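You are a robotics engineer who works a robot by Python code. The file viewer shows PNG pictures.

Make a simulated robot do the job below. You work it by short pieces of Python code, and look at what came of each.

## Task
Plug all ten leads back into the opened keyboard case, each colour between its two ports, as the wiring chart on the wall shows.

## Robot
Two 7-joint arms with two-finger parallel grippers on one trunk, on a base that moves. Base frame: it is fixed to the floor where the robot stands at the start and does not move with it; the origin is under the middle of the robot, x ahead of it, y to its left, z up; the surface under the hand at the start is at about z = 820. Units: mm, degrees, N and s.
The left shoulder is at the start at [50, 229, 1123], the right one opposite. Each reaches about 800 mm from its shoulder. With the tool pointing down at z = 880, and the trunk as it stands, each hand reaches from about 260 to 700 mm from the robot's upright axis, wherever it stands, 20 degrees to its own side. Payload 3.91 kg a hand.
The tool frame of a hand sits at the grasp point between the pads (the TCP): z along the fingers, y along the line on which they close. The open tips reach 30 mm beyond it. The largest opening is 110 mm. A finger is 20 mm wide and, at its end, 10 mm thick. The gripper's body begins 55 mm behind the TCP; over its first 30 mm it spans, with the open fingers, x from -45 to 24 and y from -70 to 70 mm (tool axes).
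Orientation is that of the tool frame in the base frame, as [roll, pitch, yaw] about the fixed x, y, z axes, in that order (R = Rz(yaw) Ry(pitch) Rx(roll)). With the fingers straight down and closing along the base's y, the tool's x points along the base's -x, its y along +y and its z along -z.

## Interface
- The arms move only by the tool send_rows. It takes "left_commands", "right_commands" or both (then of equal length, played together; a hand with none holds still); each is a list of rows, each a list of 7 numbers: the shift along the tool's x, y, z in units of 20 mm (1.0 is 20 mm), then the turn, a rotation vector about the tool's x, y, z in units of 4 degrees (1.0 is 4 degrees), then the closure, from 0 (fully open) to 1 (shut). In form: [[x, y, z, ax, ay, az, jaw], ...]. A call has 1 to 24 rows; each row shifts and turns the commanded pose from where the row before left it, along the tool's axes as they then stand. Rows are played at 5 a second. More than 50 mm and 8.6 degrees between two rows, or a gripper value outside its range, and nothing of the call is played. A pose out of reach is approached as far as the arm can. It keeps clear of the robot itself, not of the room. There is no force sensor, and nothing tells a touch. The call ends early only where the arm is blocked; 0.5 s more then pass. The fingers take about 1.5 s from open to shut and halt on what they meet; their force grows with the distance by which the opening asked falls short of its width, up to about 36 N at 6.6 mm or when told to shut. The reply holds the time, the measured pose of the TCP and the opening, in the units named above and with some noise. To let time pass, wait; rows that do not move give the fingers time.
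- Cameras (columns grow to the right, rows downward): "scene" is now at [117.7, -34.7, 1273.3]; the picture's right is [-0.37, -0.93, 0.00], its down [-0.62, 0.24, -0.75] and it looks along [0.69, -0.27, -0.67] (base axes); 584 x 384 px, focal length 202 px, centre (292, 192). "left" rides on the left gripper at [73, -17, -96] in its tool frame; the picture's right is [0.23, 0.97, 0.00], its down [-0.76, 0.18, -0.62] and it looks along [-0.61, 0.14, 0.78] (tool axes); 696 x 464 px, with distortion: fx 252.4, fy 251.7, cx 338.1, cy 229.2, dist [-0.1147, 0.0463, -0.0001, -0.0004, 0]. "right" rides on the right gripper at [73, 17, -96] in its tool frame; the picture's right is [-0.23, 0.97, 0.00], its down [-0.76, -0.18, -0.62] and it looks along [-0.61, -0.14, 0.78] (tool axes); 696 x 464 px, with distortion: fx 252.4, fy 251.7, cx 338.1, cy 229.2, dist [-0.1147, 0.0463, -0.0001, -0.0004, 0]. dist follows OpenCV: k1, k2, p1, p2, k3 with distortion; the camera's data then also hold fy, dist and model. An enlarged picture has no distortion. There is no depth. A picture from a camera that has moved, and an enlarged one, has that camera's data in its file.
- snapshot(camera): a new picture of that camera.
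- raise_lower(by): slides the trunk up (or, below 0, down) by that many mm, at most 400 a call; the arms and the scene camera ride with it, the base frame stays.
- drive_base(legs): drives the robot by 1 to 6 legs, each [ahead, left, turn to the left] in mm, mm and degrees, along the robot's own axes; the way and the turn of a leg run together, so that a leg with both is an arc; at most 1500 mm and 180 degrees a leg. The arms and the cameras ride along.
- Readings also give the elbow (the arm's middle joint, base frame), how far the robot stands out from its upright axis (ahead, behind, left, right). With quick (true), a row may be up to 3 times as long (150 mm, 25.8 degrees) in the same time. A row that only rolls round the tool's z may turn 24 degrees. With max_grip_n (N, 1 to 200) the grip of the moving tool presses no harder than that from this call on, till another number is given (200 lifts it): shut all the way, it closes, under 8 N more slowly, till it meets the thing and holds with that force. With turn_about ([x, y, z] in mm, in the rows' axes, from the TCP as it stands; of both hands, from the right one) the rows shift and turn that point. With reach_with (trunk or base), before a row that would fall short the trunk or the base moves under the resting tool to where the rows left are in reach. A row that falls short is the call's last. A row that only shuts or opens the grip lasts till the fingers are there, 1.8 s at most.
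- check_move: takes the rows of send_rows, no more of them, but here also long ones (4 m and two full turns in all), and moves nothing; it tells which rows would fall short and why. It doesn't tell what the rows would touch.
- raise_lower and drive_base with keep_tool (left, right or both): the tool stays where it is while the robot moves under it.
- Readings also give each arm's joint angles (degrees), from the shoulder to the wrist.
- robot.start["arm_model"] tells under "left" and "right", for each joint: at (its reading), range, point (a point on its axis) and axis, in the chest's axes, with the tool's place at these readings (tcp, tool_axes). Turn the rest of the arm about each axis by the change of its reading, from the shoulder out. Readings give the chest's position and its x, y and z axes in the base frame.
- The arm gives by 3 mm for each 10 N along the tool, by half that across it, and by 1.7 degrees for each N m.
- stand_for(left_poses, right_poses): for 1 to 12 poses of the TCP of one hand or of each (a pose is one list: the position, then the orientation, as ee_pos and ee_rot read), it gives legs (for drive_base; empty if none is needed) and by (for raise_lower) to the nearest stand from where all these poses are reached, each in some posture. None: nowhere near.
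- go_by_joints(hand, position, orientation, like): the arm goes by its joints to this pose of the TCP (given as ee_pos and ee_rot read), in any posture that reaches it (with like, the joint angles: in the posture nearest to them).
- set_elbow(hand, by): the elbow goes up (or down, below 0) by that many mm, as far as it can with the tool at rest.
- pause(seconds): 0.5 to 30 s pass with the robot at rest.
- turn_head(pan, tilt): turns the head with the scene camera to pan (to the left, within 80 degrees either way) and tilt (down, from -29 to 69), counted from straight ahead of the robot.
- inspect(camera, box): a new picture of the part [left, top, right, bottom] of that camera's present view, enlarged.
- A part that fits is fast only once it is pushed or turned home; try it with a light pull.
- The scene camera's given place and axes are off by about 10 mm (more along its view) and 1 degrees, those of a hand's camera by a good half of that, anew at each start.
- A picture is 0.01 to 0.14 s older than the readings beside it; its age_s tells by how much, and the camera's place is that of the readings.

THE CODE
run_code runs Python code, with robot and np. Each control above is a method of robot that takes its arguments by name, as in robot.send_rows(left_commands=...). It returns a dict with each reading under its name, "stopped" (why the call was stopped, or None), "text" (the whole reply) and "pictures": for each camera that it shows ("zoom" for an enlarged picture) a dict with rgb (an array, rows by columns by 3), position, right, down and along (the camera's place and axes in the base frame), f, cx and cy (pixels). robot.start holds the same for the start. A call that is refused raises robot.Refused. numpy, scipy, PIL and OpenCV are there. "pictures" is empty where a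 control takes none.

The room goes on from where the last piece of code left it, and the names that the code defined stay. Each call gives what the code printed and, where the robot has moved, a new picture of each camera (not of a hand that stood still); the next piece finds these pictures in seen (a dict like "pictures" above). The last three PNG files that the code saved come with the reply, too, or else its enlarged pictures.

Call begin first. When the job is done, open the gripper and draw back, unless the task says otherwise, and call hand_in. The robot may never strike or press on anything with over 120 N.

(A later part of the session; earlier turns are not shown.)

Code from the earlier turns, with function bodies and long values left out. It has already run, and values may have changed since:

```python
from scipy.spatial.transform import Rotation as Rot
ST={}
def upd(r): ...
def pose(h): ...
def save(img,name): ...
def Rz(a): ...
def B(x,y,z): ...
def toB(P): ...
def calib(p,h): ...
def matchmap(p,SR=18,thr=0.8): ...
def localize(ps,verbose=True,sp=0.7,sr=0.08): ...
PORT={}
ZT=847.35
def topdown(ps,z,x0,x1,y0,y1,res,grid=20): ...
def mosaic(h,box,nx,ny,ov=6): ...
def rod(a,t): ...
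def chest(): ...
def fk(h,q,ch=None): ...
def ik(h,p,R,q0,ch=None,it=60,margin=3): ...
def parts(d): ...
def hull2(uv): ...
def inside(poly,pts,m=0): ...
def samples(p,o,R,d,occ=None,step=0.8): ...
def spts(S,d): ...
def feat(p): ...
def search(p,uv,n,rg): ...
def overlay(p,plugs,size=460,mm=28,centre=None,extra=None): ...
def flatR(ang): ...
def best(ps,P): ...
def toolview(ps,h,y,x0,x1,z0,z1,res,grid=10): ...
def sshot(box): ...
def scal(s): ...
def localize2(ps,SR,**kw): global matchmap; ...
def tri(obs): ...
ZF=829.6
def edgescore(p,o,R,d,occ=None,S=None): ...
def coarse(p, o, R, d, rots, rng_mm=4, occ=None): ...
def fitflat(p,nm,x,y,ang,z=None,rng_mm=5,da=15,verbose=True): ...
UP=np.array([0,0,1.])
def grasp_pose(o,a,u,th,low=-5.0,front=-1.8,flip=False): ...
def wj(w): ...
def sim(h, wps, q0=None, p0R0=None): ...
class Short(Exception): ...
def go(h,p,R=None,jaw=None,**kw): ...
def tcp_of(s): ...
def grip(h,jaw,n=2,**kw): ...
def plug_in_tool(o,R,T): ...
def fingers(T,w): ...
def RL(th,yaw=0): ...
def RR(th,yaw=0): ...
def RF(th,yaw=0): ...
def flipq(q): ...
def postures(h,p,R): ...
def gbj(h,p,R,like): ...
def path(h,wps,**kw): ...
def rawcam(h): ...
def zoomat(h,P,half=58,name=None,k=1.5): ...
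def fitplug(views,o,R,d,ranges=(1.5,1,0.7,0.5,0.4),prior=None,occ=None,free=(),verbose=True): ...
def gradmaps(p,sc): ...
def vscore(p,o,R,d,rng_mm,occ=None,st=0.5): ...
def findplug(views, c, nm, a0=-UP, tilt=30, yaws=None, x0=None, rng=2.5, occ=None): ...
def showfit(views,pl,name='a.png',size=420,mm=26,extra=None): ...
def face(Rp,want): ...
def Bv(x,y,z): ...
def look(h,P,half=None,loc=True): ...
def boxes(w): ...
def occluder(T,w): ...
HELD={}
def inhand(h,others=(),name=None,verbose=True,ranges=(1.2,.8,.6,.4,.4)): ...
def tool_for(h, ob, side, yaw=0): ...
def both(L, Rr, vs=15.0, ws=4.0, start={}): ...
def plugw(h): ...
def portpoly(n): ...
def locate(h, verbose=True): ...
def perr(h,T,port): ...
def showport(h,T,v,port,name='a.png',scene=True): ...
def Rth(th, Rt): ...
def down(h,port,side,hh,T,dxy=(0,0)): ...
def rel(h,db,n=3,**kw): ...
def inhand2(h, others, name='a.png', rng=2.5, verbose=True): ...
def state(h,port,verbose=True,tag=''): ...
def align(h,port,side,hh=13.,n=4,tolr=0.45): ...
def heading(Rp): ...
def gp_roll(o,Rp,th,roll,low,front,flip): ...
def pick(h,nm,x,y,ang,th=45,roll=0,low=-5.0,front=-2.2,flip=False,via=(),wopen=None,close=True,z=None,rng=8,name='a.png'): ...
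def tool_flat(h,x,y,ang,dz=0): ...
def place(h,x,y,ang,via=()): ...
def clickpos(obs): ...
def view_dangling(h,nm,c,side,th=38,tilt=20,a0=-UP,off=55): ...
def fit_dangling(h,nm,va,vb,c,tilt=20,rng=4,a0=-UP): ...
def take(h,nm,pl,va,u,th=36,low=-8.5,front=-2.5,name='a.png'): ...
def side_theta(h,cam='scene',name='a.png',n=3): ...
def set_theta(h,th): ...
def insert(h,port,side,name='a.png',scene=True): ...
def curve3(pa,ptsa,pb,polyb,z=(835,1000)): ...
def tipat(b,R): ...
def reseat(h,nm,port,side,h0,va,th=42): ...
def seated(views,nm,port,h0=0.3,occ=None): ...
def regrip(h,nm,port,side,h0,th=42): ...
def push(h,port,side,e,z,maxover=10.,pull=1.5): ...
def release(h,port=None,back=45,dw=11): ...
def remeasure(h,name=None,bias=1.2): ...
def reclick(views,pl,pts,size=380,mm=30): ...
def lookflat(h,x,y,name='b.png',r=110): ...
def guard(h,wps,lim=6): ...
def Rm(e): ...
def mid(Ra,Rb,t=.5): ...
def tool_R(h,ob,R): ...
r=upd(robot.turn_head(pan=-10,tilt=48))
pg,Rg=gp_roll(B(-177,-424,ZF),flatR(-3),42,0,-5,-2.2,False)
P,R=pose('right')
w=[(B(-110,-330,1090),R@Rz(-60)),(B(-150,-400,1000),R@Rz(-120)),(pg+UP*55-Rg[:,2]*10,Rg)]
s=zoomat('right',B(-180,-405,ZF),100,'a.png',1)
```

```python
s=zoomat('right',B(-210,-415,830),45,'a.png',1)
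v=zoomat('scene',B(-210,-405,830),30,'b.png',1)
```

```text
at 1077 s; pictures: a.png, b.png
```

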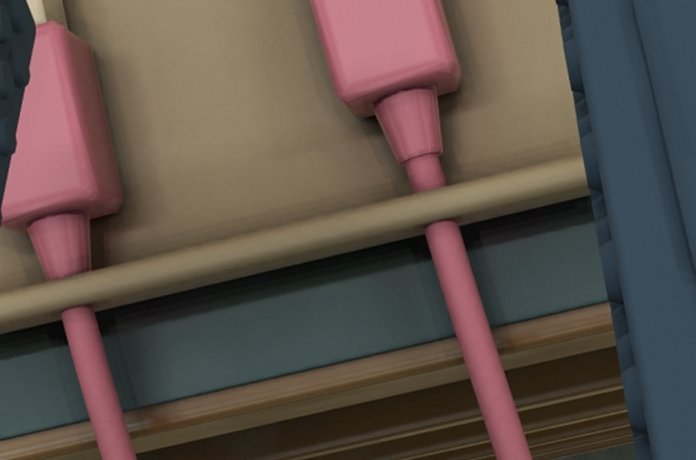

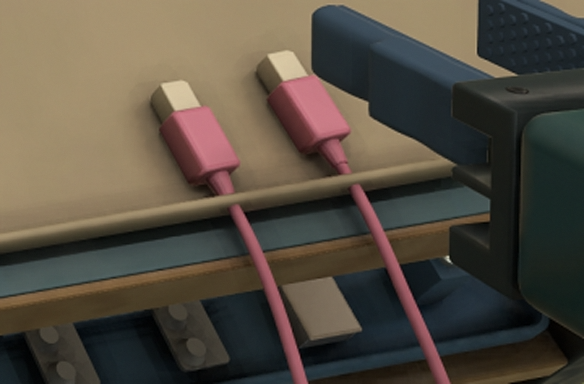

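```python
o,Rp=pick('right','pink',-176.6,-423.5,2.7,th=42,rng=4)
P,R=pose('right');go('right',P+Bv(6,0,15),R,vs=3);upd(robot.pause(seconds=0.5))
v=zoomat('scene',B(-210,-405,830),30,'b.png',1)
```

```text
right [-213.97 -425.03  902.3 ] err [ 0.18  0.24 -0.47] 0.4 w 40.0 q [  66  103 -122  124  -34  -24  -68]
pink [-176.92 -423.92  829.36] ang 2.7 score 0.78 inl 0.96
pink [-177.65 -423.58  829.37] ang 2.6 score 0.82 inl 0.96
right [-206.88 -423.68  851.8 ] err [0.89 1.28 0.95] 0.4 w 23.1 q [  66   91 -131  115  -49  -31  -49]
right width 11.7
right [-201.83 -423.72  865.8 ] err [-0.52  0.53 -1.  ] 0.4 w 11.7 q [  67   94 -129  117  -43  -29  -55]
at 1084 s; pictures: scene, right, a.png, b.png
```

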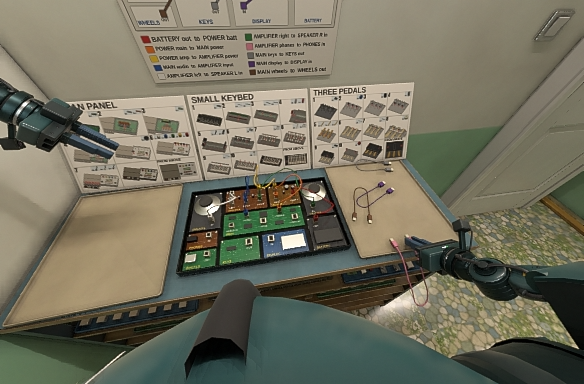

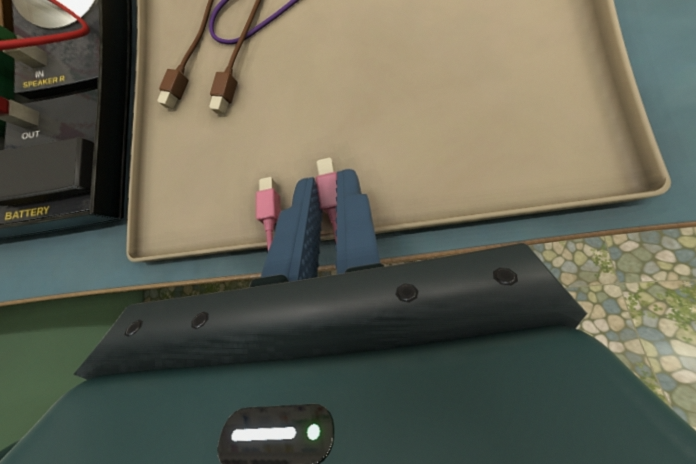

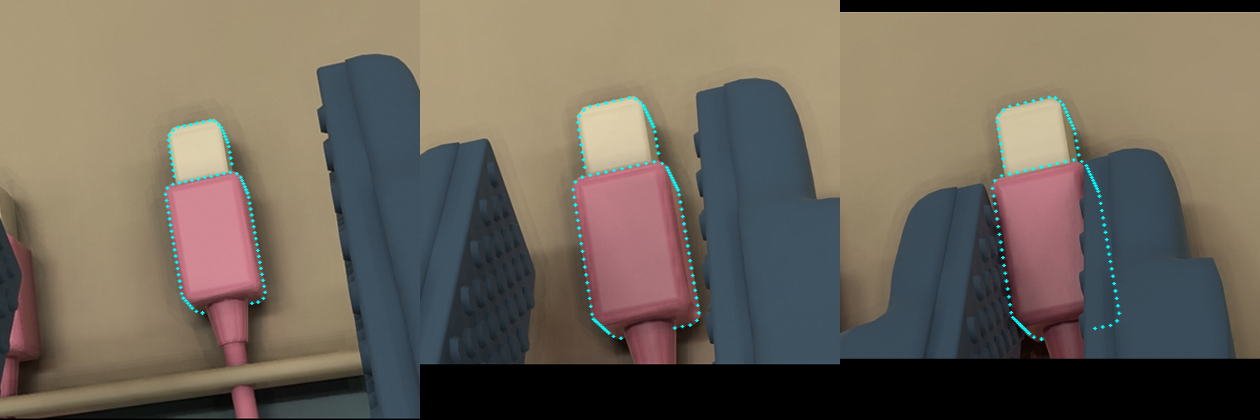

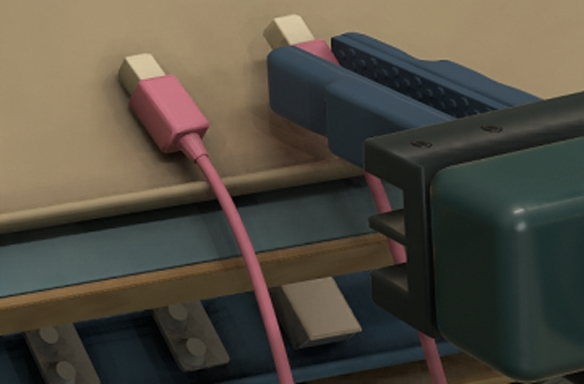

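```python
P,R=pose('right');go('right',P+Bv(60,-5,35),R,vs=6);upd(robot.pause(seconds=0.5));remeasure('right','a.png')
P,R=pose('right');Rh=RR(42,10)
print(np.degrees(Rot.from_matrix(R.T@Rh).as_rotvec()))
w=[(B(-130,-420,1020),R),(B(-120,-410,1140),R@Rz(45)),(B(-110,-380,1260),mid(R@Rz(45),Rh,0.4)),(B(-110,-250,1310),mid(R@Rz(45),Rh,0.8)),(B(-110,-70,1310),Rh)]
for s_ in sim('right',w):print('  ',s_)
v=zoomat('scene',B(-170,-405,830),80,'b.png',1)
```

```text
right [-142.07 -428.55  899.9 ] err [ 0.5  -0.04  0.  ] 0.1 w 11.7 q [  69   93 -117  116  -16  -22  -78]
fit n 90 inl 0.90 med 0.059 sd [0.26 0.12 0.6  0.61 1.03 0.44] off []
right in hand [ 4.45 -0.09 35.81] tip [11.4  -0.12 43.27] theta 43.0 n [-0. -1. -0.] loc [None]
theta used 41.9
[ -4.79 -72.5   90.27]
   (array([  65.,  104.,  -91.,  128.,   37.,  -27., -125.]), 0, array([-524., -534., 1270.]))
   (array([  76.,  106.,  -74.,  132.,   71.,  -46., -102.]), 0, array([-539., -531., 1270.]))
   (array([ 87.,  81., -51., 107., 102., -97., -92.]), 0, array([-407., -531., 1257.]))
   (array([  94.,   58.,  -51.,   95.,  120., -107.,  -55.]), 0, array([-296., -481., 1271.]))
   (array([ 94.,  37., -56.,  96., 122., -90., -30.]), 0, array([-218., -401., 1275.]))
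at 1087 s; pictures: scene, right, a.png, b.png
```

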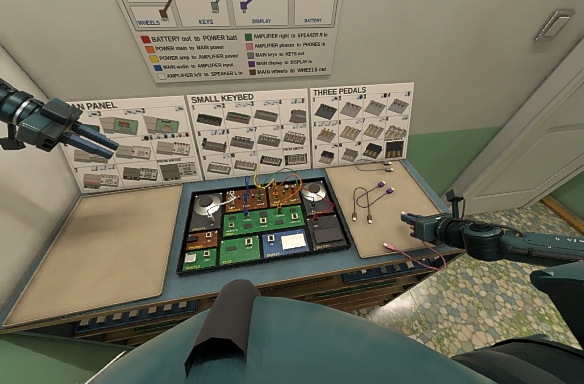

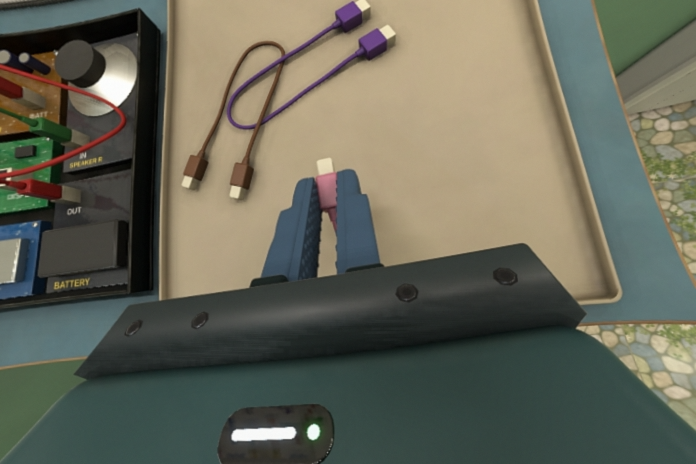

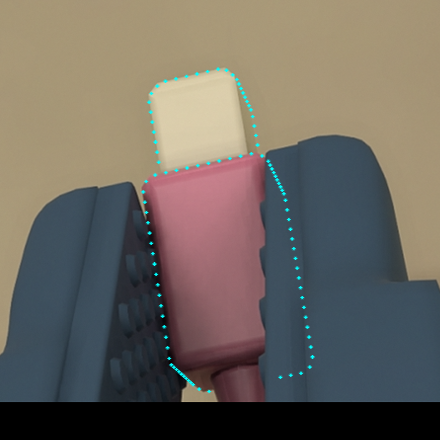

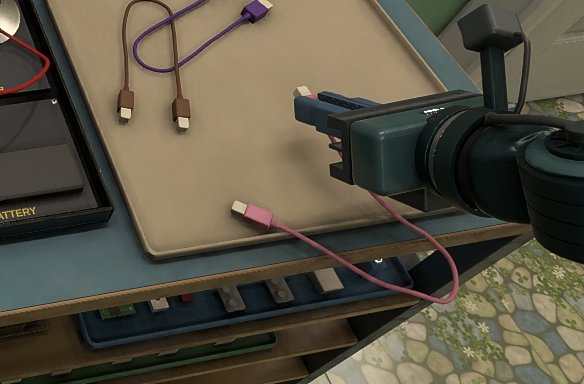

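```python
w=[(B(-60,-430,960),R),(B(-50,-430,1060),R@Rz(20))]
for s_ in guard('right',w):print('  ',s_)
path('right',w,vs=12);upd(robot.pause(seconds=0.5))
v=zoomat('scene',B(-130,-405,900),110,'b.png',1)
```

```text
(array([  75.,   88., -105.,  111.,   29.,  -24., -117.]), 0, array([-444., -537., 1234.]))
   (array([  85.,   93.,  -97.,  116.,   58.,  -36., -123.]), 0, array([-468., -538., 1245.]))
right [ -49.98 -430.69 1059.7 ] err [ 0.02 -0.69 -0.3 ] 0.1 w 11.7 q [  81   93  -93  116   58  -36 -123]
at 1092 s; pictures: scene, right, b.png
```

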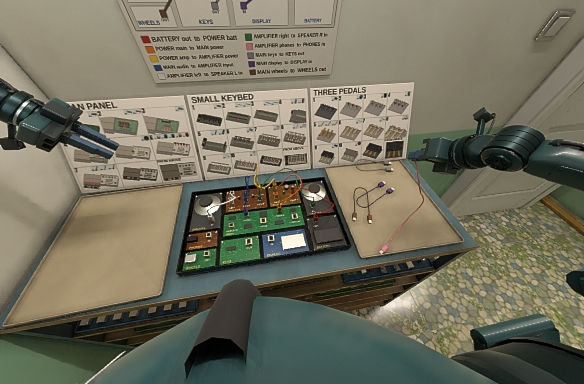

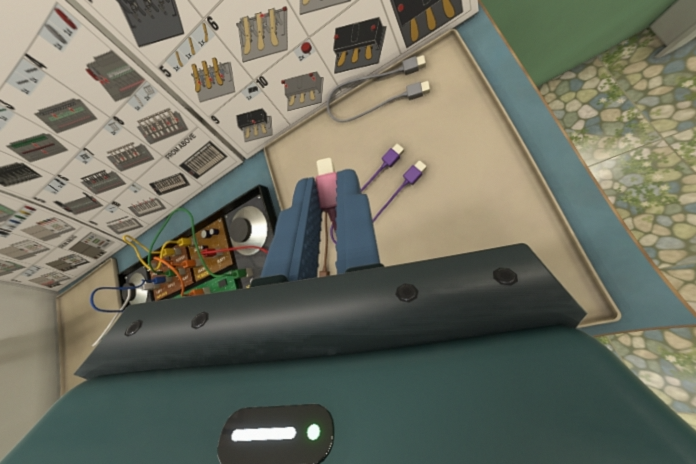

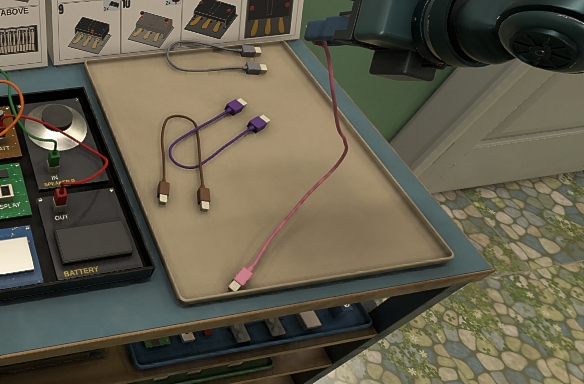

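```python
P,R=pose('right')
print(np.degrees(Rot.from_matrix(R.T@Rh).as_rotvec()))
w=[(B(-100,-400,1130),R@Rz(15)),(B(-125,-370,1220),mid(R@Rz(15),Rh,0.3)),(B(-120,-330,1280),mid(R@Rz(15),Rh,0.6))]
for s_ in guard('right',w):print('  ',s_)
path('right',w,vs=10);upd(robot.pause(seconds=1))
v=zoomat('scene',B(-130,-335,1000),150,'b.png',1)
```

```text
[-16.51 -67.55  73.09]
   (array([  88.,  101.,  -86.,  130.,   66.,  -49., -109.]), 0, array([-513., -536., 1251.]))
   (array([  97.,   89.,  -69.,  120.,   97.,  -85., -100.]), 0, array([-451., -537., 1258.]))
   (array([ 103.,   73.,  -66.,  102.,  114., -103.,  -80.]), 0, array([-369., -518., 1280.]))
right [-119.09 -329.34 1280.5 ] err [0.91 0.66 0.5 ] 0.3 w 11.7 q [ 101   73  -64  102  114 -104  -80]
at 1101 s; pictures: scene, right, b.png
```

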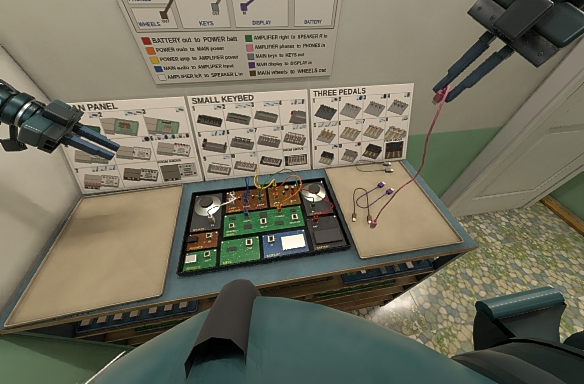

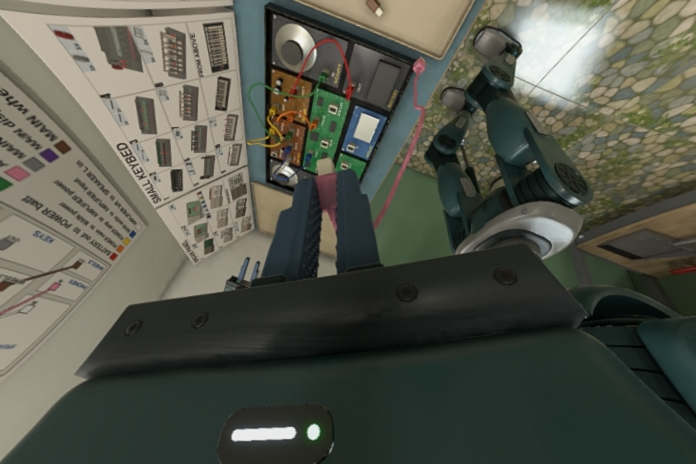

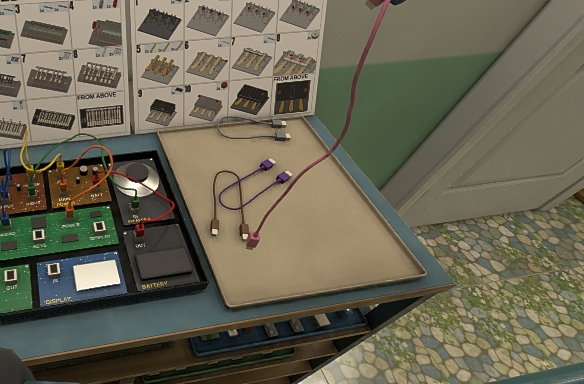

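```python
c=clickpos([(v,253,240),(calib(seen['right'],'right'),419,66)])
w=[(B(-100,-220,1300),Rh),(B(-95,-20,1290),Rh)]
for s_ in guard('right',w):print('  ',s_)
print(ST['left_joint angles'],toB(pose('left')[0]))
```

```text
plug at [-162.22 -282.9   947.07] [0.2 0.2]
   (array([ 99.,  58., -66.,  92., 133., -97., -51.]), 0, array([-297., -481., 1285.]))
   (array([101.,  34., -72.,  94., 125., -78., -33.]), 0, array([-210., -383., 1308.]))
[88.9, 43.9, -88.7, 38.7, -49.6, 93.4, 86.1] [  57.93  354.48 1102.  ]
at 1101 s; pictures: none, as the robot has not moved
```

```python
upd(robot.turn_head(pan=5,tilt=47))
path('right',w,vs=12,ws=4);upd(robot.pause(seconds=1))
wl=[(B(-40,300,1080),RL(38,0)),(B(-135,160,1030),RL(38,0))]
for s_ in guard('left',wl):print('  ',s_)
path('left',[(a,b,wj(45)) for a,b in wl],vs=20);upd(robot.pause(seconds=1))
v1=zoomat('scene',B(-140,0,960),70,'b.png',1)
```

```text
right [ -95.45  -20.3  1290.6 ] err [-0.45 -0.3   0.6 ] 0.5 w 11.7 q [104  34 -74  94 127 -77 -34]
   (array([ 88.,  65., -90.,  86., -54.,  76., 105.]), 0, array([-328.,  504., 1240.]))
   (array([ 85.,  65., -97., 118., -70.,  52., 132.]), 0, array([-327.,  503., 1229.]))
left [-133.62  159.13 1028.7 ] err [ 1.38 -0.87 -1.3 ] 0.4 w 44.6 q [ 83  65 -96 118 -71  52 132]
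at 1114 s; pictures: scene, right, left, b.png
```

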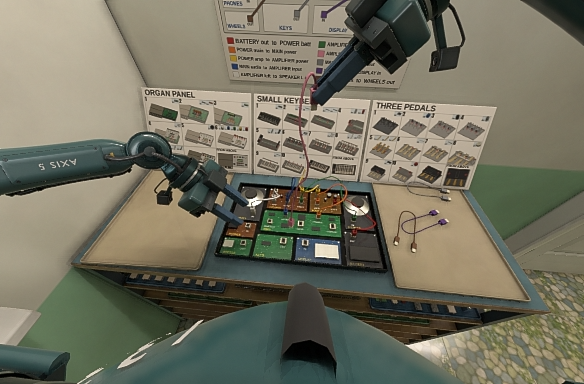

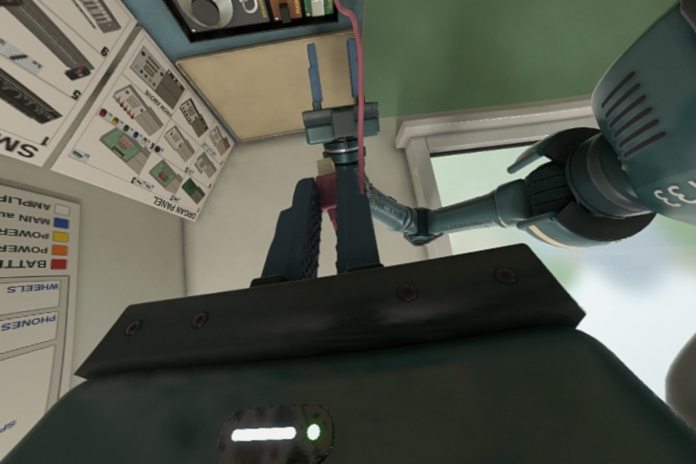

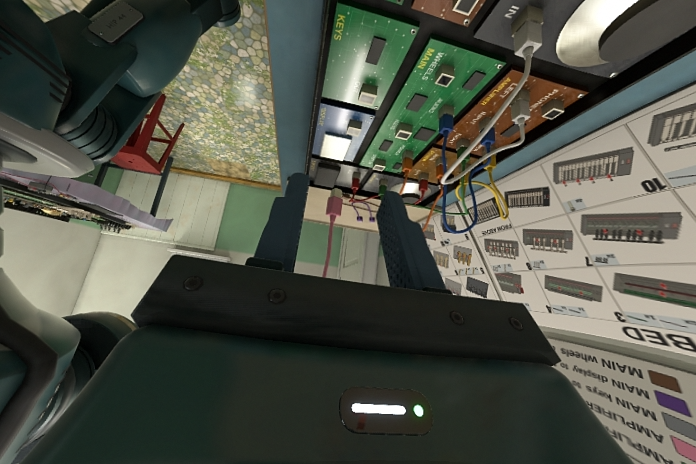

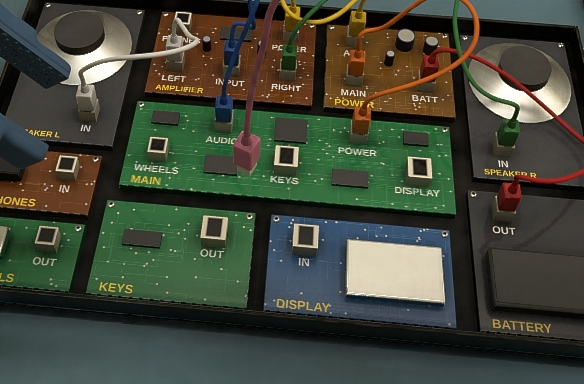

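```python
c=clickpos([(v1,247,152),(calib(seen['left'],'left'),334,206)])
va,vb=view_dangling('left','pink',c,(0,1))
pl=fit_dangling('left','pink',va,vb,c,tilt=30,rng=4)
```

```text
plug at [-125.81   28.    974.82] [1. 1.]
left [-127.75   99.98 1010.1 ] err [-1.94 -0.36 -1.01] 0.3 w 44.6 q [ 83  54 -99 115 -77  46 142]
fit n 175 inl 0.95 med 0.066 sd [0.05 0.24 0.1  0.76 0.3  1.06] off [0.01 0.   0.01]
pink o [-124.51   28.31  965.1 ] axis [ 0.  0. -1.] x [ 0.93 -0.37  0.  ] score 0.89
at 1117 s; pictures: scene, left, a.png
```

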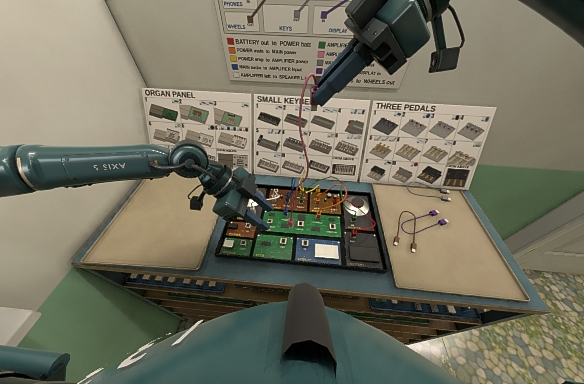

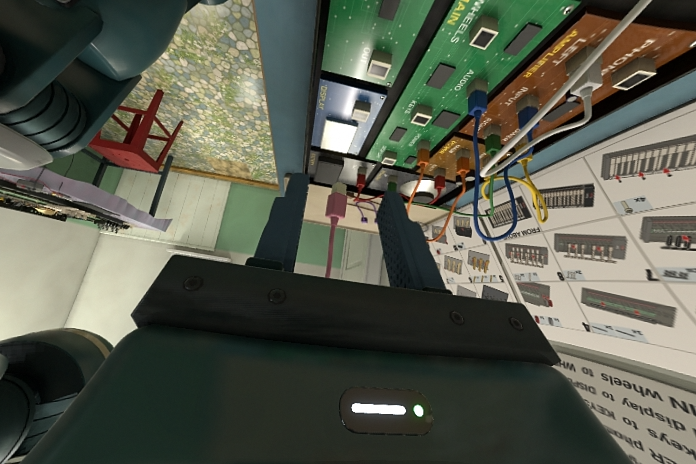

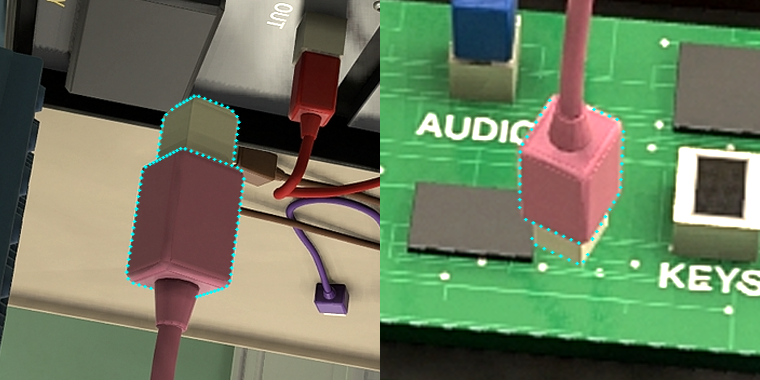

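```python
u=face(pl[1],Bv(0,1,0))
pg,Rg=grasp_pose(pl[0],pl[1][:,2],u,38,low=-8.5,front=-2.5)
print(guard('left',[(pg+u*30,Rg),(pg,Rg)]))
take('left','pink',pl,va,u,38)
```

```text
[(array([ 80.,  41., -96.,  99., -65.,  59., 115.]), 0, array([-234.,  422., 1206.])), (array([ 81.,  38., -96., 101., -67.,  57., 120.]), 0, array([-223.,  408., 1205.]))]
moved [-0.95  0.33  0.24] score 0.95 inl 1.00
expected [ 5.27 -0.37 35.4 ]
left width 11.4
fit n 90 inl 0.96 med 0.070 sd [0.21 0.54 0.29 0.85 0.45 0.59] off []
left in hand [ 5.17 -0.19 35.91] tip [11.44 -0.07 43.96] theta 37.9 n [-0.    1.   -0.01] loc [None]
theta used 37.3
at 1122 s; pictures: scene, left, a.png
```

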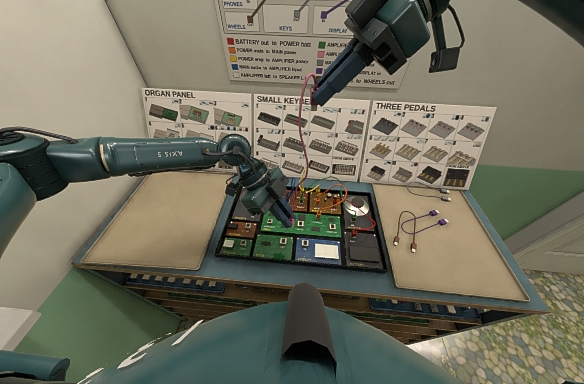

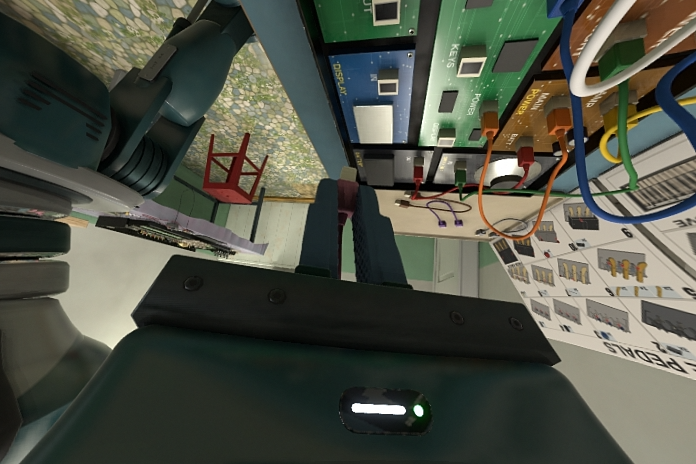

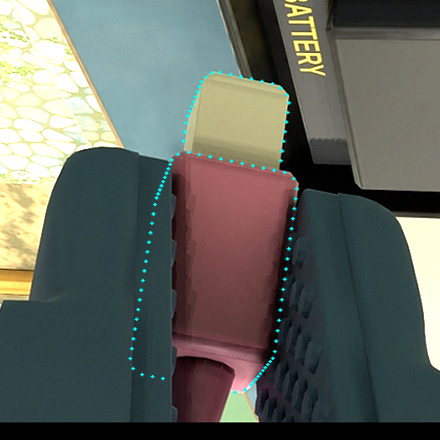

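```python
print(plugw('left'),plugw('right'))
L=[tool_for('left',(-110,70,1020),(0,1)),tool_for('left',(0,130,1030),(0,1))]
Rr=[tool_R('right',(-90,-10,1230),RR(42,5)),tool_R('right',(-65,20,1160),RR(42,0))]
print(guard('left',L));print(guard('right',Rr))
both(L,Rr,vs=14)
r=upd(robot.raise_lower(by=-120,keep_tool='both'));print(r['stopped'],toB(ST['chest position']),plugw('left'),plugw('right'),toB(ST['left_elbow']))
v1=zoomat('scene',B(0,60,960),110,'b.png',1)
```

```text
[-124.5    27.93  964.89] [ -98.41    0.03 1261.18]
[(array([ 88.,  51., -96., 113., -74.,  51., 145.]), 0, array([-264.,  459., 1239.])), (array([ 87.,  45., -91.,  85., -61.,  64., 121.]), 0, array([-244.,  438., 1235.]))]
[(array([101.,  38., -77.,  98., 124., -72., -32.]), 0, array([-222., -402., 1302.])), (array([ 95.,  35., -82.,  99., 115., -62., -28.]), 0, array([-208., -387., 1277.]))]
left [   0.71  145.88 1060.7 ] err [ 0.56 -1.73 -1.01] q [ 87  45 -92  85 -60  64 121]
right [ -63.64    1.39 1190.4 ] err [1.45 2.   0.81] q [ 96  34 -82  98 115 -62 -29]
None [-523.93    1.72 1128.2 ] [   0.42  127.94 1029.46] [ -64.48   21.69 1160.31] [-241.58  435.17 1162.9 ]
at 1128 s; pictures: scene, right, left, b.png
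```

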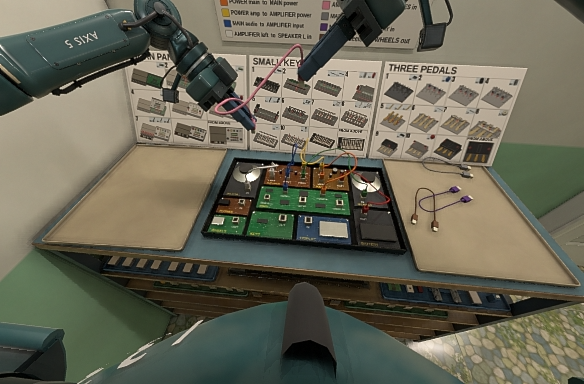

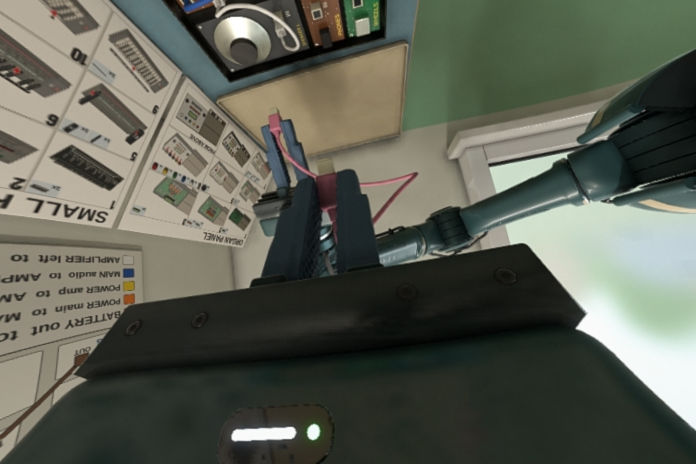

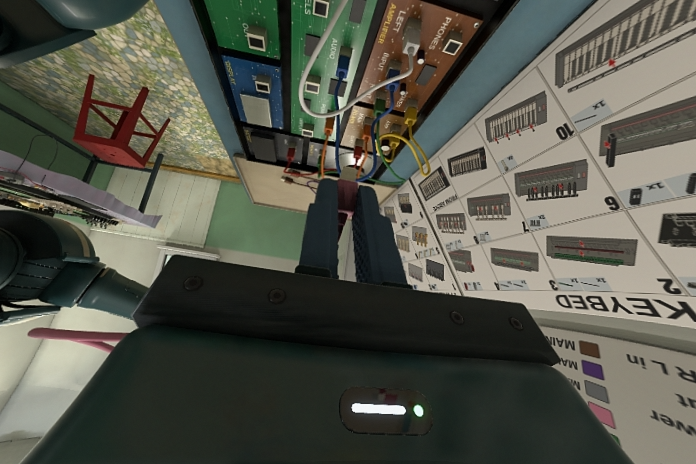

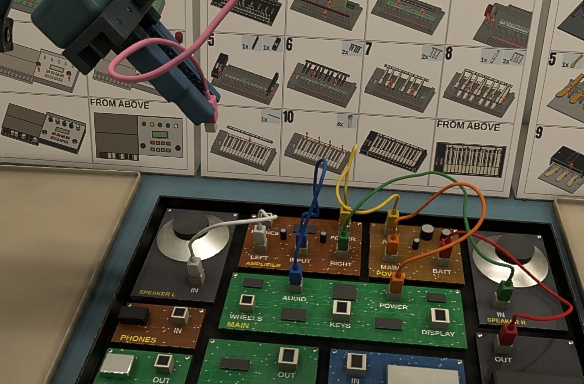

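```python
p=PORT['pink1']
L=[tool_for('left',(p['x'],p['y']+15,990),(0,1)),tool_for('left',(p['x'],p['y']+5,ZT+70),(0,1)),tool_for('left',(p['x'],p['y'],ZT+24),(0,1))]
Rr=[tool_R('right',(-60,30,1130),RR(42,0)),tool_R('right',(-60,40,1075),RR(42,0)),tool_R('right',(-60,45,1040),RR(42,0))]
print(guard('left',L));print(guard('right',Rr))
both(L,Rr,vs=12);upd(robot.pause(seconds=1))
ot,Rt=inhand2('left',['scene']);print(HELD['left']['o'])
```

```text
[(array([ 94.,  27., -88.,  51., -55.,  80., 112.]), 0, array([-190.,  354., 1148.])), (array([ 87.,  26., -90.,  51., -56.,  73., 109.]), 0, array([-188.,  350., 1114.])), (array([ 83.,  25., -90.,  49., -57.,  70., 106.]), 0, array([-187.,  343., 1091.]))]
[(array([105.,  30., -79.,  90., 122., -70., -27.]), 0, array([-204., -363., 1203.])), (array([100.,  30., -82.,  94., 118., -64., -27.]), 0, array([-200., -366., 1179.])), (array([ 97.,  30., -84.,  96., 115., -60., -27.]), 0, array([-198., -366., 1164.]))]
left [ 91.7  123.31 902.7 ] err [-0.31  2.15 -0.36] q [ 83  25 -90  50 -58  70 107]
right [ -59.44   25.87 1072.1 ] err [0.65 1.47 2.51] q [ 97  30 -83  95 115 -61 -27]
fit n 90 inl 0.95 med 0.080 sd [0.06 0.58 0.29 0.93 0.28 0.58] off []
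left in hand [ 5.15 -0.23 35.84] tip [11.36 -0.12 43.94] theta 37.5 n [ 0.    1.   -0.01] loc [0.15]
depth shift 0.25 per view [0.25] [0.79] loc [0.15, 0.15]
fit n 115 inl 0.94 med 0.094 sd [0.06 0.36 0.19 0.9  0.3  0.59] off [-0.  0. -0.]
left 2-view in hand [ 4.84 -0.12 36.51] theta 37.8
[ 5.2  -0.19 35.89]
at 1134 s; pictures: scene, right, left, a.png
```

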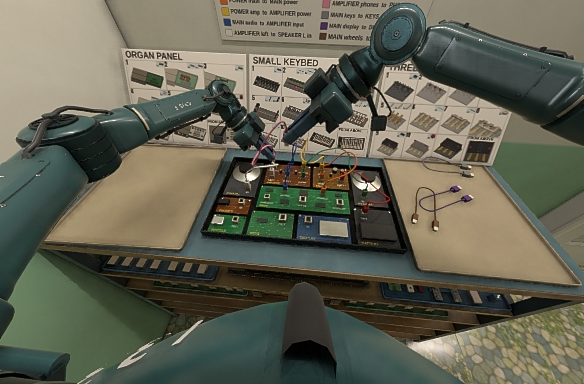

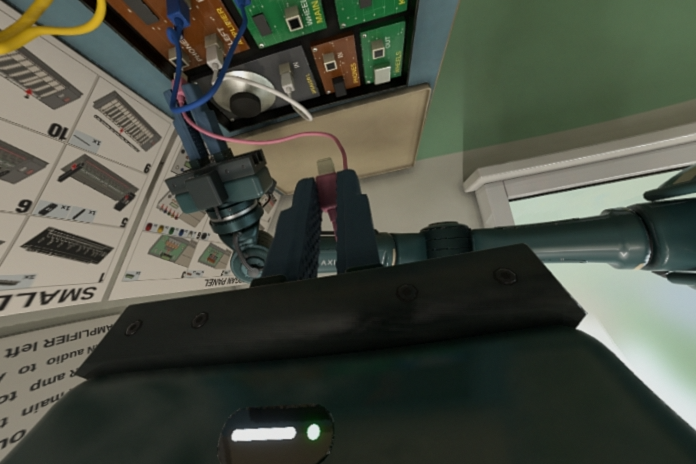

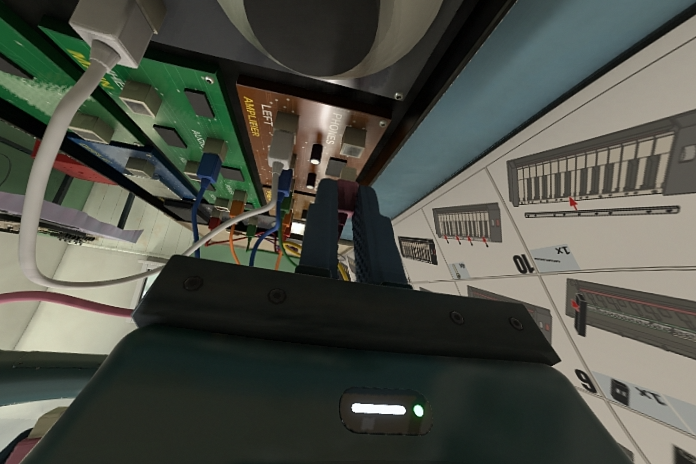

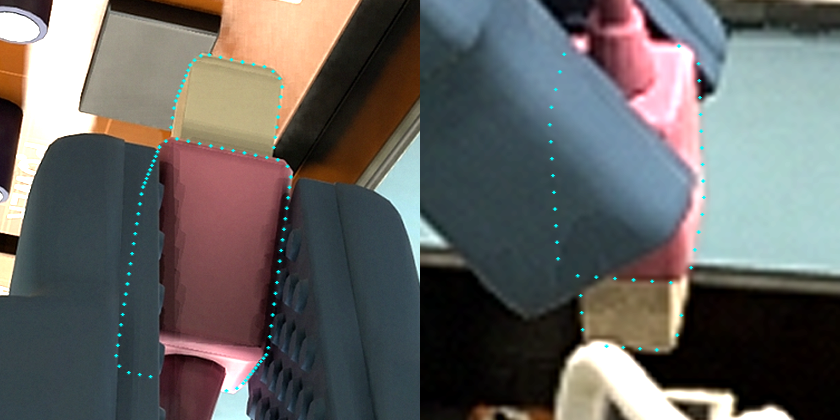

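```python
HELD['left'].update(o=(ot+HELD['left']['o'])/2,R=Rth(37.4,Rt))
insert('left','pink1',(0,1),scene=False)
```

```text
align tip (-0.48 1.28) h 24.32 tilt (-0.1 0.4)
  align tip (0.94 0.05) h 13.42 tilt (-0.1 0.4)
  align tip (-0.05 -0.05) h 13.43 tilt (-0.1 0.4)
  enter tip (0.12 0.36) h 7.51 tilt (-0.1 0.2)
  push cmd 3.0 tip (0.13 0.32) h 5.85 tilt (-0.1 0.2)
  push cmd 0.0 tip (0.12 0.31) h 5.06 tilt (0.1 0.2)
  push cmd -3.0 tip (0.15 0.31) h 4.20 tilt (-0.1 0.1)
  push cmd -4.5 tip (0.16 0.22) h 0.98 tilt (-0.2 0.3)
  push cmd -6.0 tip (0.19 0.26) h 0.07 tilt (-0.1 0.2)
  push cmd -7.5 tip (0.21 0.29) h 0.05 tilt (0.1 0.1)
  pull tip (0.17 0.34) h 0.06 tilt (-0.0 0.6)
at 1150 s; pictures: scene, left, a.png
```

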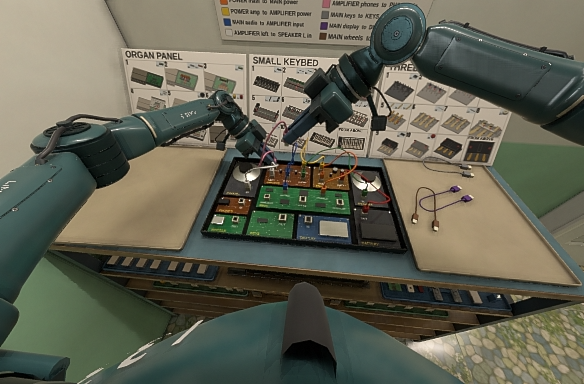

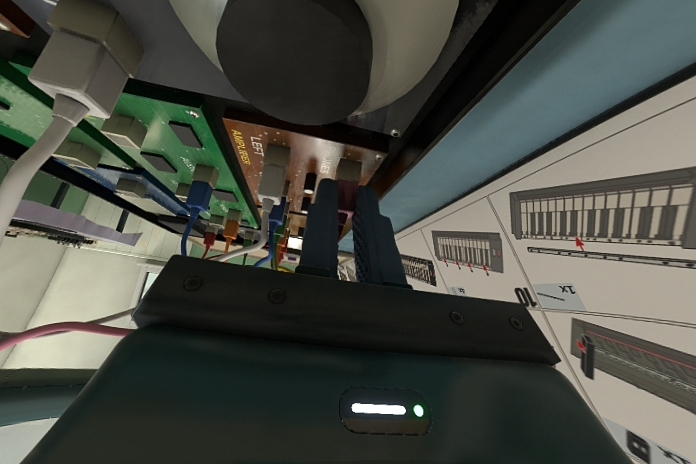

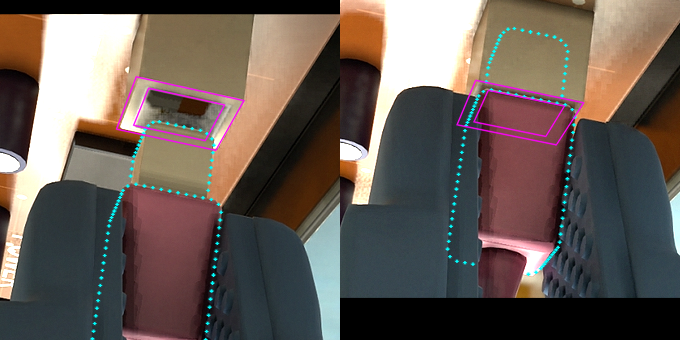

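```python
release('left','pink1')
P,R=pose('left');go('left',P+Bv(0,60,30),R,vs=12);go('left',B(45,345,990),R,vs=15)
side=(-1,0);p=PORT['pink2']
w=[tool_R('right',(-70,110,1030),RR(42,-45)),tool_for('right',(-75,169,1000),side),tool_for('right',(p['x']-8,p['y'],ZT+65),side),tool_for('right',(p['x'],p['y'],ZT+25),side)]
for s_ in sim('right',w+[tool_for('right',(p['x'],p['y'],ZT-9),side)]):print(s_)
v=zoomat('scene',B(0,120,930),80,'a.png',1)
```

```text
left width 23.9
jump on release [0.02 0.23 0.74]
pink1 shoulder [0.09 0.02 0.19] tilt [-0.33 -0.06] inl 0.99
left [ 92.26 237.79 964.  ] err [-0.41 -0.23 -1.8 ] 0.4 w 23.9 q [ 88  34 -87  44 -56  84  98]
left [ 44.43 345.21 990.4 ] err [-0.57  0.21  0.4 ] 0.1 w 23.9 q [ 90  49 -86  51 -56  91  94]
(array([ 115.,   16., -101.,  109.,   75.,  -53.,   60.]), 0, array([-196., -290., 1249.]))
(array([ 116.,  -16., -103.,   87.,   75.,  -81.,  106.]), 0, array([-210., -121., 1251.]))
(array([ 108.,  -20., -112.,   86.,   68.,  -76.,  113.]), 0, array([-201., -104., 1208.]))
(array([ 100.,  -20., -114.,   84.,   61.,  -77.,  113.]), 0, array([-192., -104., 1167.]))
(array([  93.,  -20., -115.,   81.,   55.,  -78.,  113.]), 0, array([-189., -104., 1133.]))
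at 1158 s; pictures: scene, left, s.png, a.png
```

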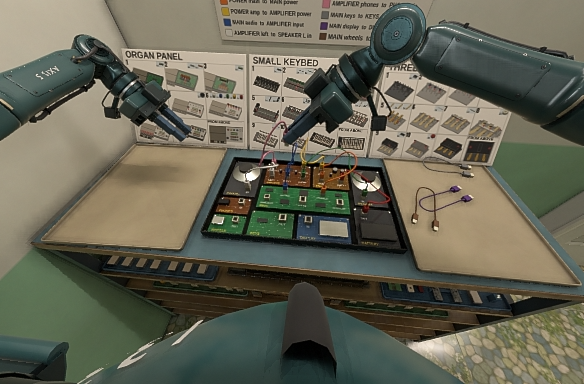

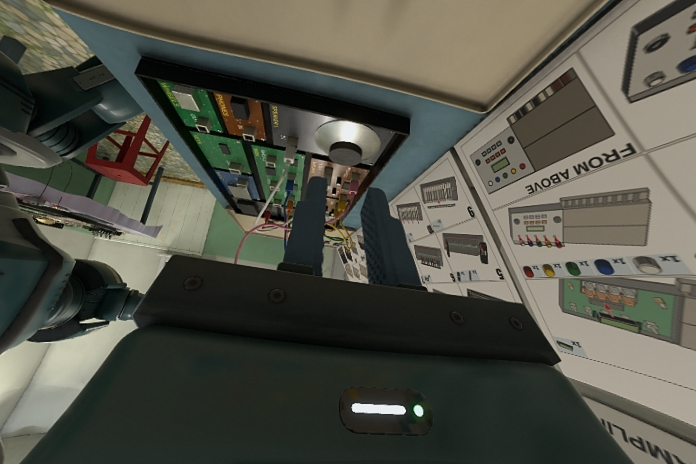

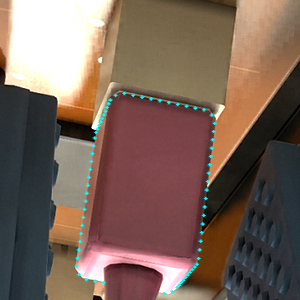

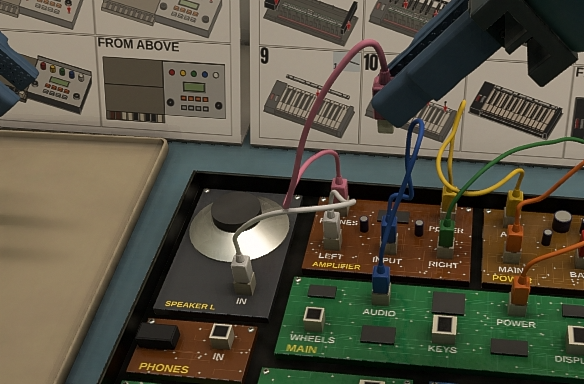

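```python
r=upd(robot.set_elbow(hand='right',by=-60));print(r['stopped'],ST['right_joint angles'])
w=[tool_R('right',(-60,150,1030),RR(42,-10)),tool_R('right',(-60,215,1000),RR(42,-35)),tool_R('right',(-70,190,970),RR(42,-65))]
w2=[tool_for('right',(p['x']-6,p['y'],ZT+65),side),tool_for('right',(p['x'],p['y'],ZT+25),side)]
for s_ in sim('right',w+w2+[tool_for('right',(p['x'],p['y'],ZT-9),side)]):print(s_)
guard('right',w);path('right',w[:2],vs=12,ws=4);upd(robot.pause(seconds=0.5))
v=zoomat('left',B(0,150,950),170,'a.png',1)
```

```text
None [83.4, 26.7, -65.4, 95.0, 102.0, -73.1, -22.5]
(array([ 87.,  12., -73.,  90.,  89., -65.,  -2.]), 0, array([-167., -272., 1115.]))
(array([ 91.,  -0., -83.,  89.,  66., -63.,  40.]), 0, array([-164., -204., 1134.]))
(array([ 92.,  -7., -89.,  94.,  51., -81.,  79.]), 0, array([-169., -171., 1135.]))
(array([ 86., -15., -95.,  86.,  46., -94., 101.]), 0, array([-180., -128., 1105.]))
(array([ 83., -15., -99.,  84.,  43., -91., 102.]), 0, array([-183., -127., 1085.]))
(array([  80.,  -16., -102.,   81.,   40.,  -88.,  104.]), 0, array([-186., -125., 1068.]))
right [ -72.6   199.35 1029.2 ] err [-0.71  1.17 -0.39] 0.4 w 11.7 q [ 88  -1 -80  90  63 -65  39]
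at 1163 s; pictures: scene, right, a.png
```

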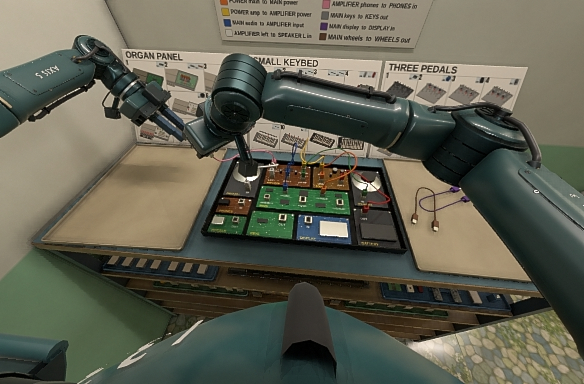

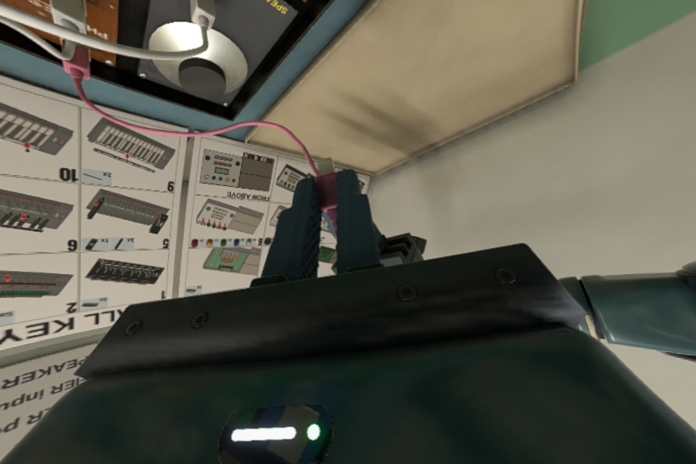

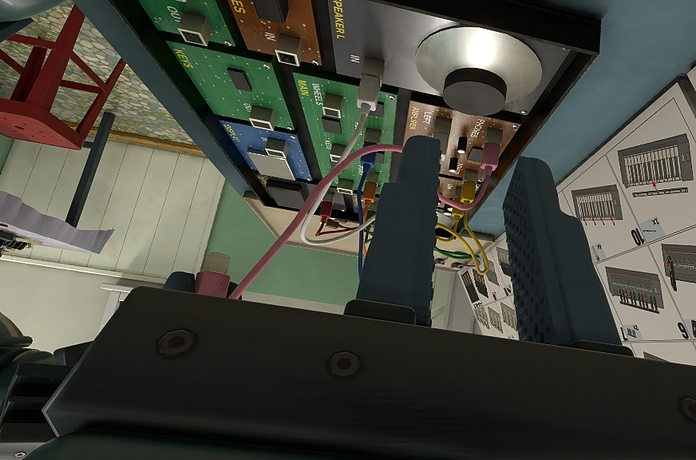

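```python
P,R=pose('left');go('left',B(35,395,1010),R,vs=15)
guard('right',w[2:]+w2);path('right',w[2:]+w2,vs=10,ws=4);upd(robot.pause(seconds=1))
ot,Rt=inhand2('right',['left']);print(HELD['right']['o']);state('right','pink2',tag='hover');None
```

```text
left [  36.06  395.14 1010.9 ] err [1.06 0.14 0.9 ] 0.1 w 23.9 q [ 93  49 -88  42 -54  98  87]
right [-85.66 168.65 901.6 ] err [ 0.44 -0.66 -0.38] 0.2 w 11.7 q [ 80 -14 -96  84  39 -93 100]
fit n 89 inl 0.99 med 0.056 sd [0.51 0.16 0.24 0.34 0.91 0.54] off []
right in hand [ 4.65 -0.05 35.68] tip [11.64 -0.05 43.11] theta 43.3 n [ 0. -1. -0.] loc [0.15]
depth shift 1.0 per view [1.] [0.96] loc [0.15, 0.15]
fit n 137 inl 0.93 med 0.047 sd [0.15 0.08 0.1  0.44 0.48 0.53] off [ 0.02 -0.01  0.02]
right 2-view in hand [ 4.23 -0.23 36.69] theta 43.7
[ 4.49 -0.09 35.77]
  hover tip (0.04 -1.23) h 24.85 tilt (-0.0 0.0)
at 1170 s; pictures: scene, right, left, a.png
```

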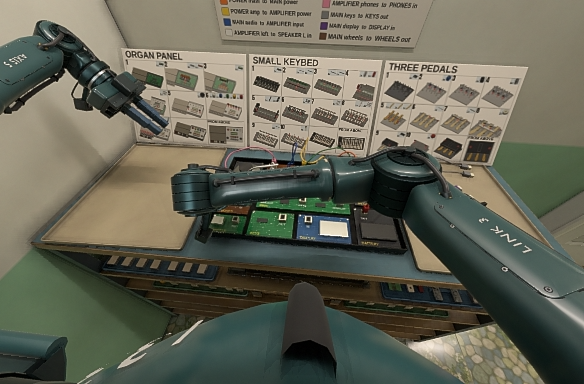

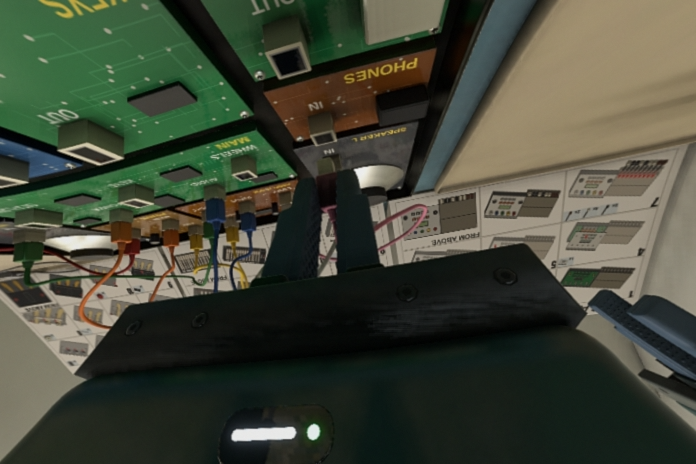

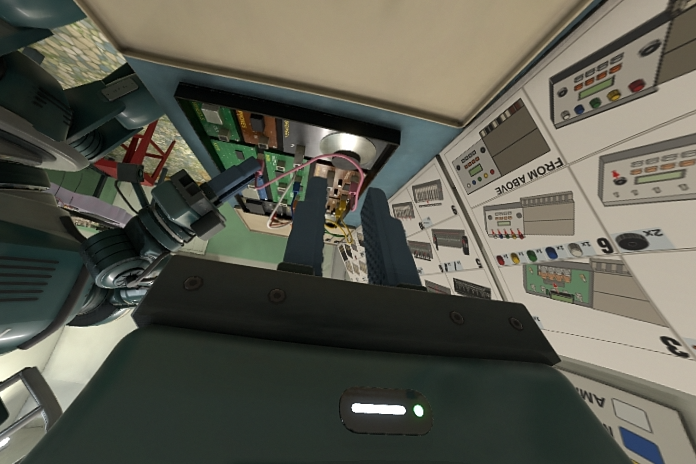

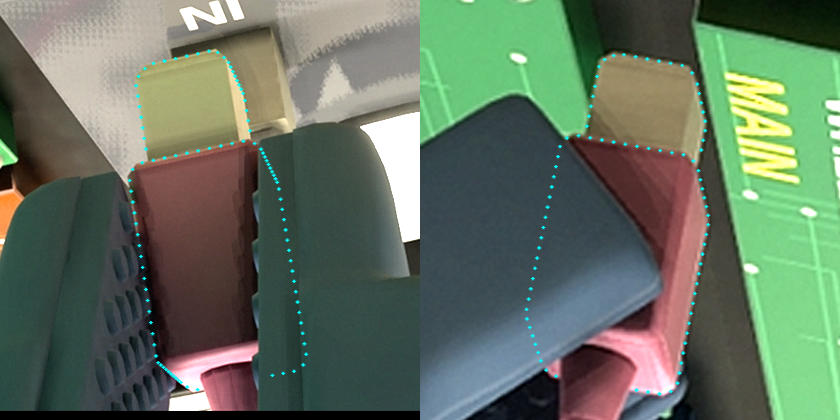

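```python
HELD['right'].update(o=ot*0.75+HELD['right']['o']*0.25,R=Rth(43.0,Rt))
insert('right','pink2',(-1,0),scene=False)
```

```text
align tip (0.43 -1.30) h 24.47 tilt (-1.1 0.0)
  align tip (-0.22 -0.47) h 12.87 tilt (-0.2 0.1)
  align tip (-0.03 -0.58) h 13.94 tilt (-0.2 0.1)
  align tip (-0.19 0.46) h 12.88 tilt (-0.2 0.1)
  align tip (-0.07 0.35) h 12.91 tilt (-0.2 0.1)
  enter tip (0.09 0.06) h 7.85 tilt (0.1 0.3)
  push cmd 3.0 tip (0.10 0.08) h 5.87 tilt (0.2 0.3)
  push cmd 0.0 tip (0.09 0.09) h 4.79 tilt (0.4 0.3)
  push cmd -3.0 tip (0.09 0.13) h 1.31 tilt (0.2 0.0)
  push cmd -4.5 tip (0.09 0.13) h 0.12 tilt (0.3 0.0)
  push cmd -6.0 tip (0.12 0.14) h 0.04 tilt (0.5 -0.1)
  push cmd -7.5 tip (0.14 0.14) h -0.01 tilt (0.7 -0.1)
  push cmd -9.0 tip (0.15 0.15) h -0.03 tilt (0.7 -0.0)
  pull tip (0.01 0.09) h 0.09 tilt (-0.3 0.1)
at 1190 s; pictures: scene, right, a.png
```

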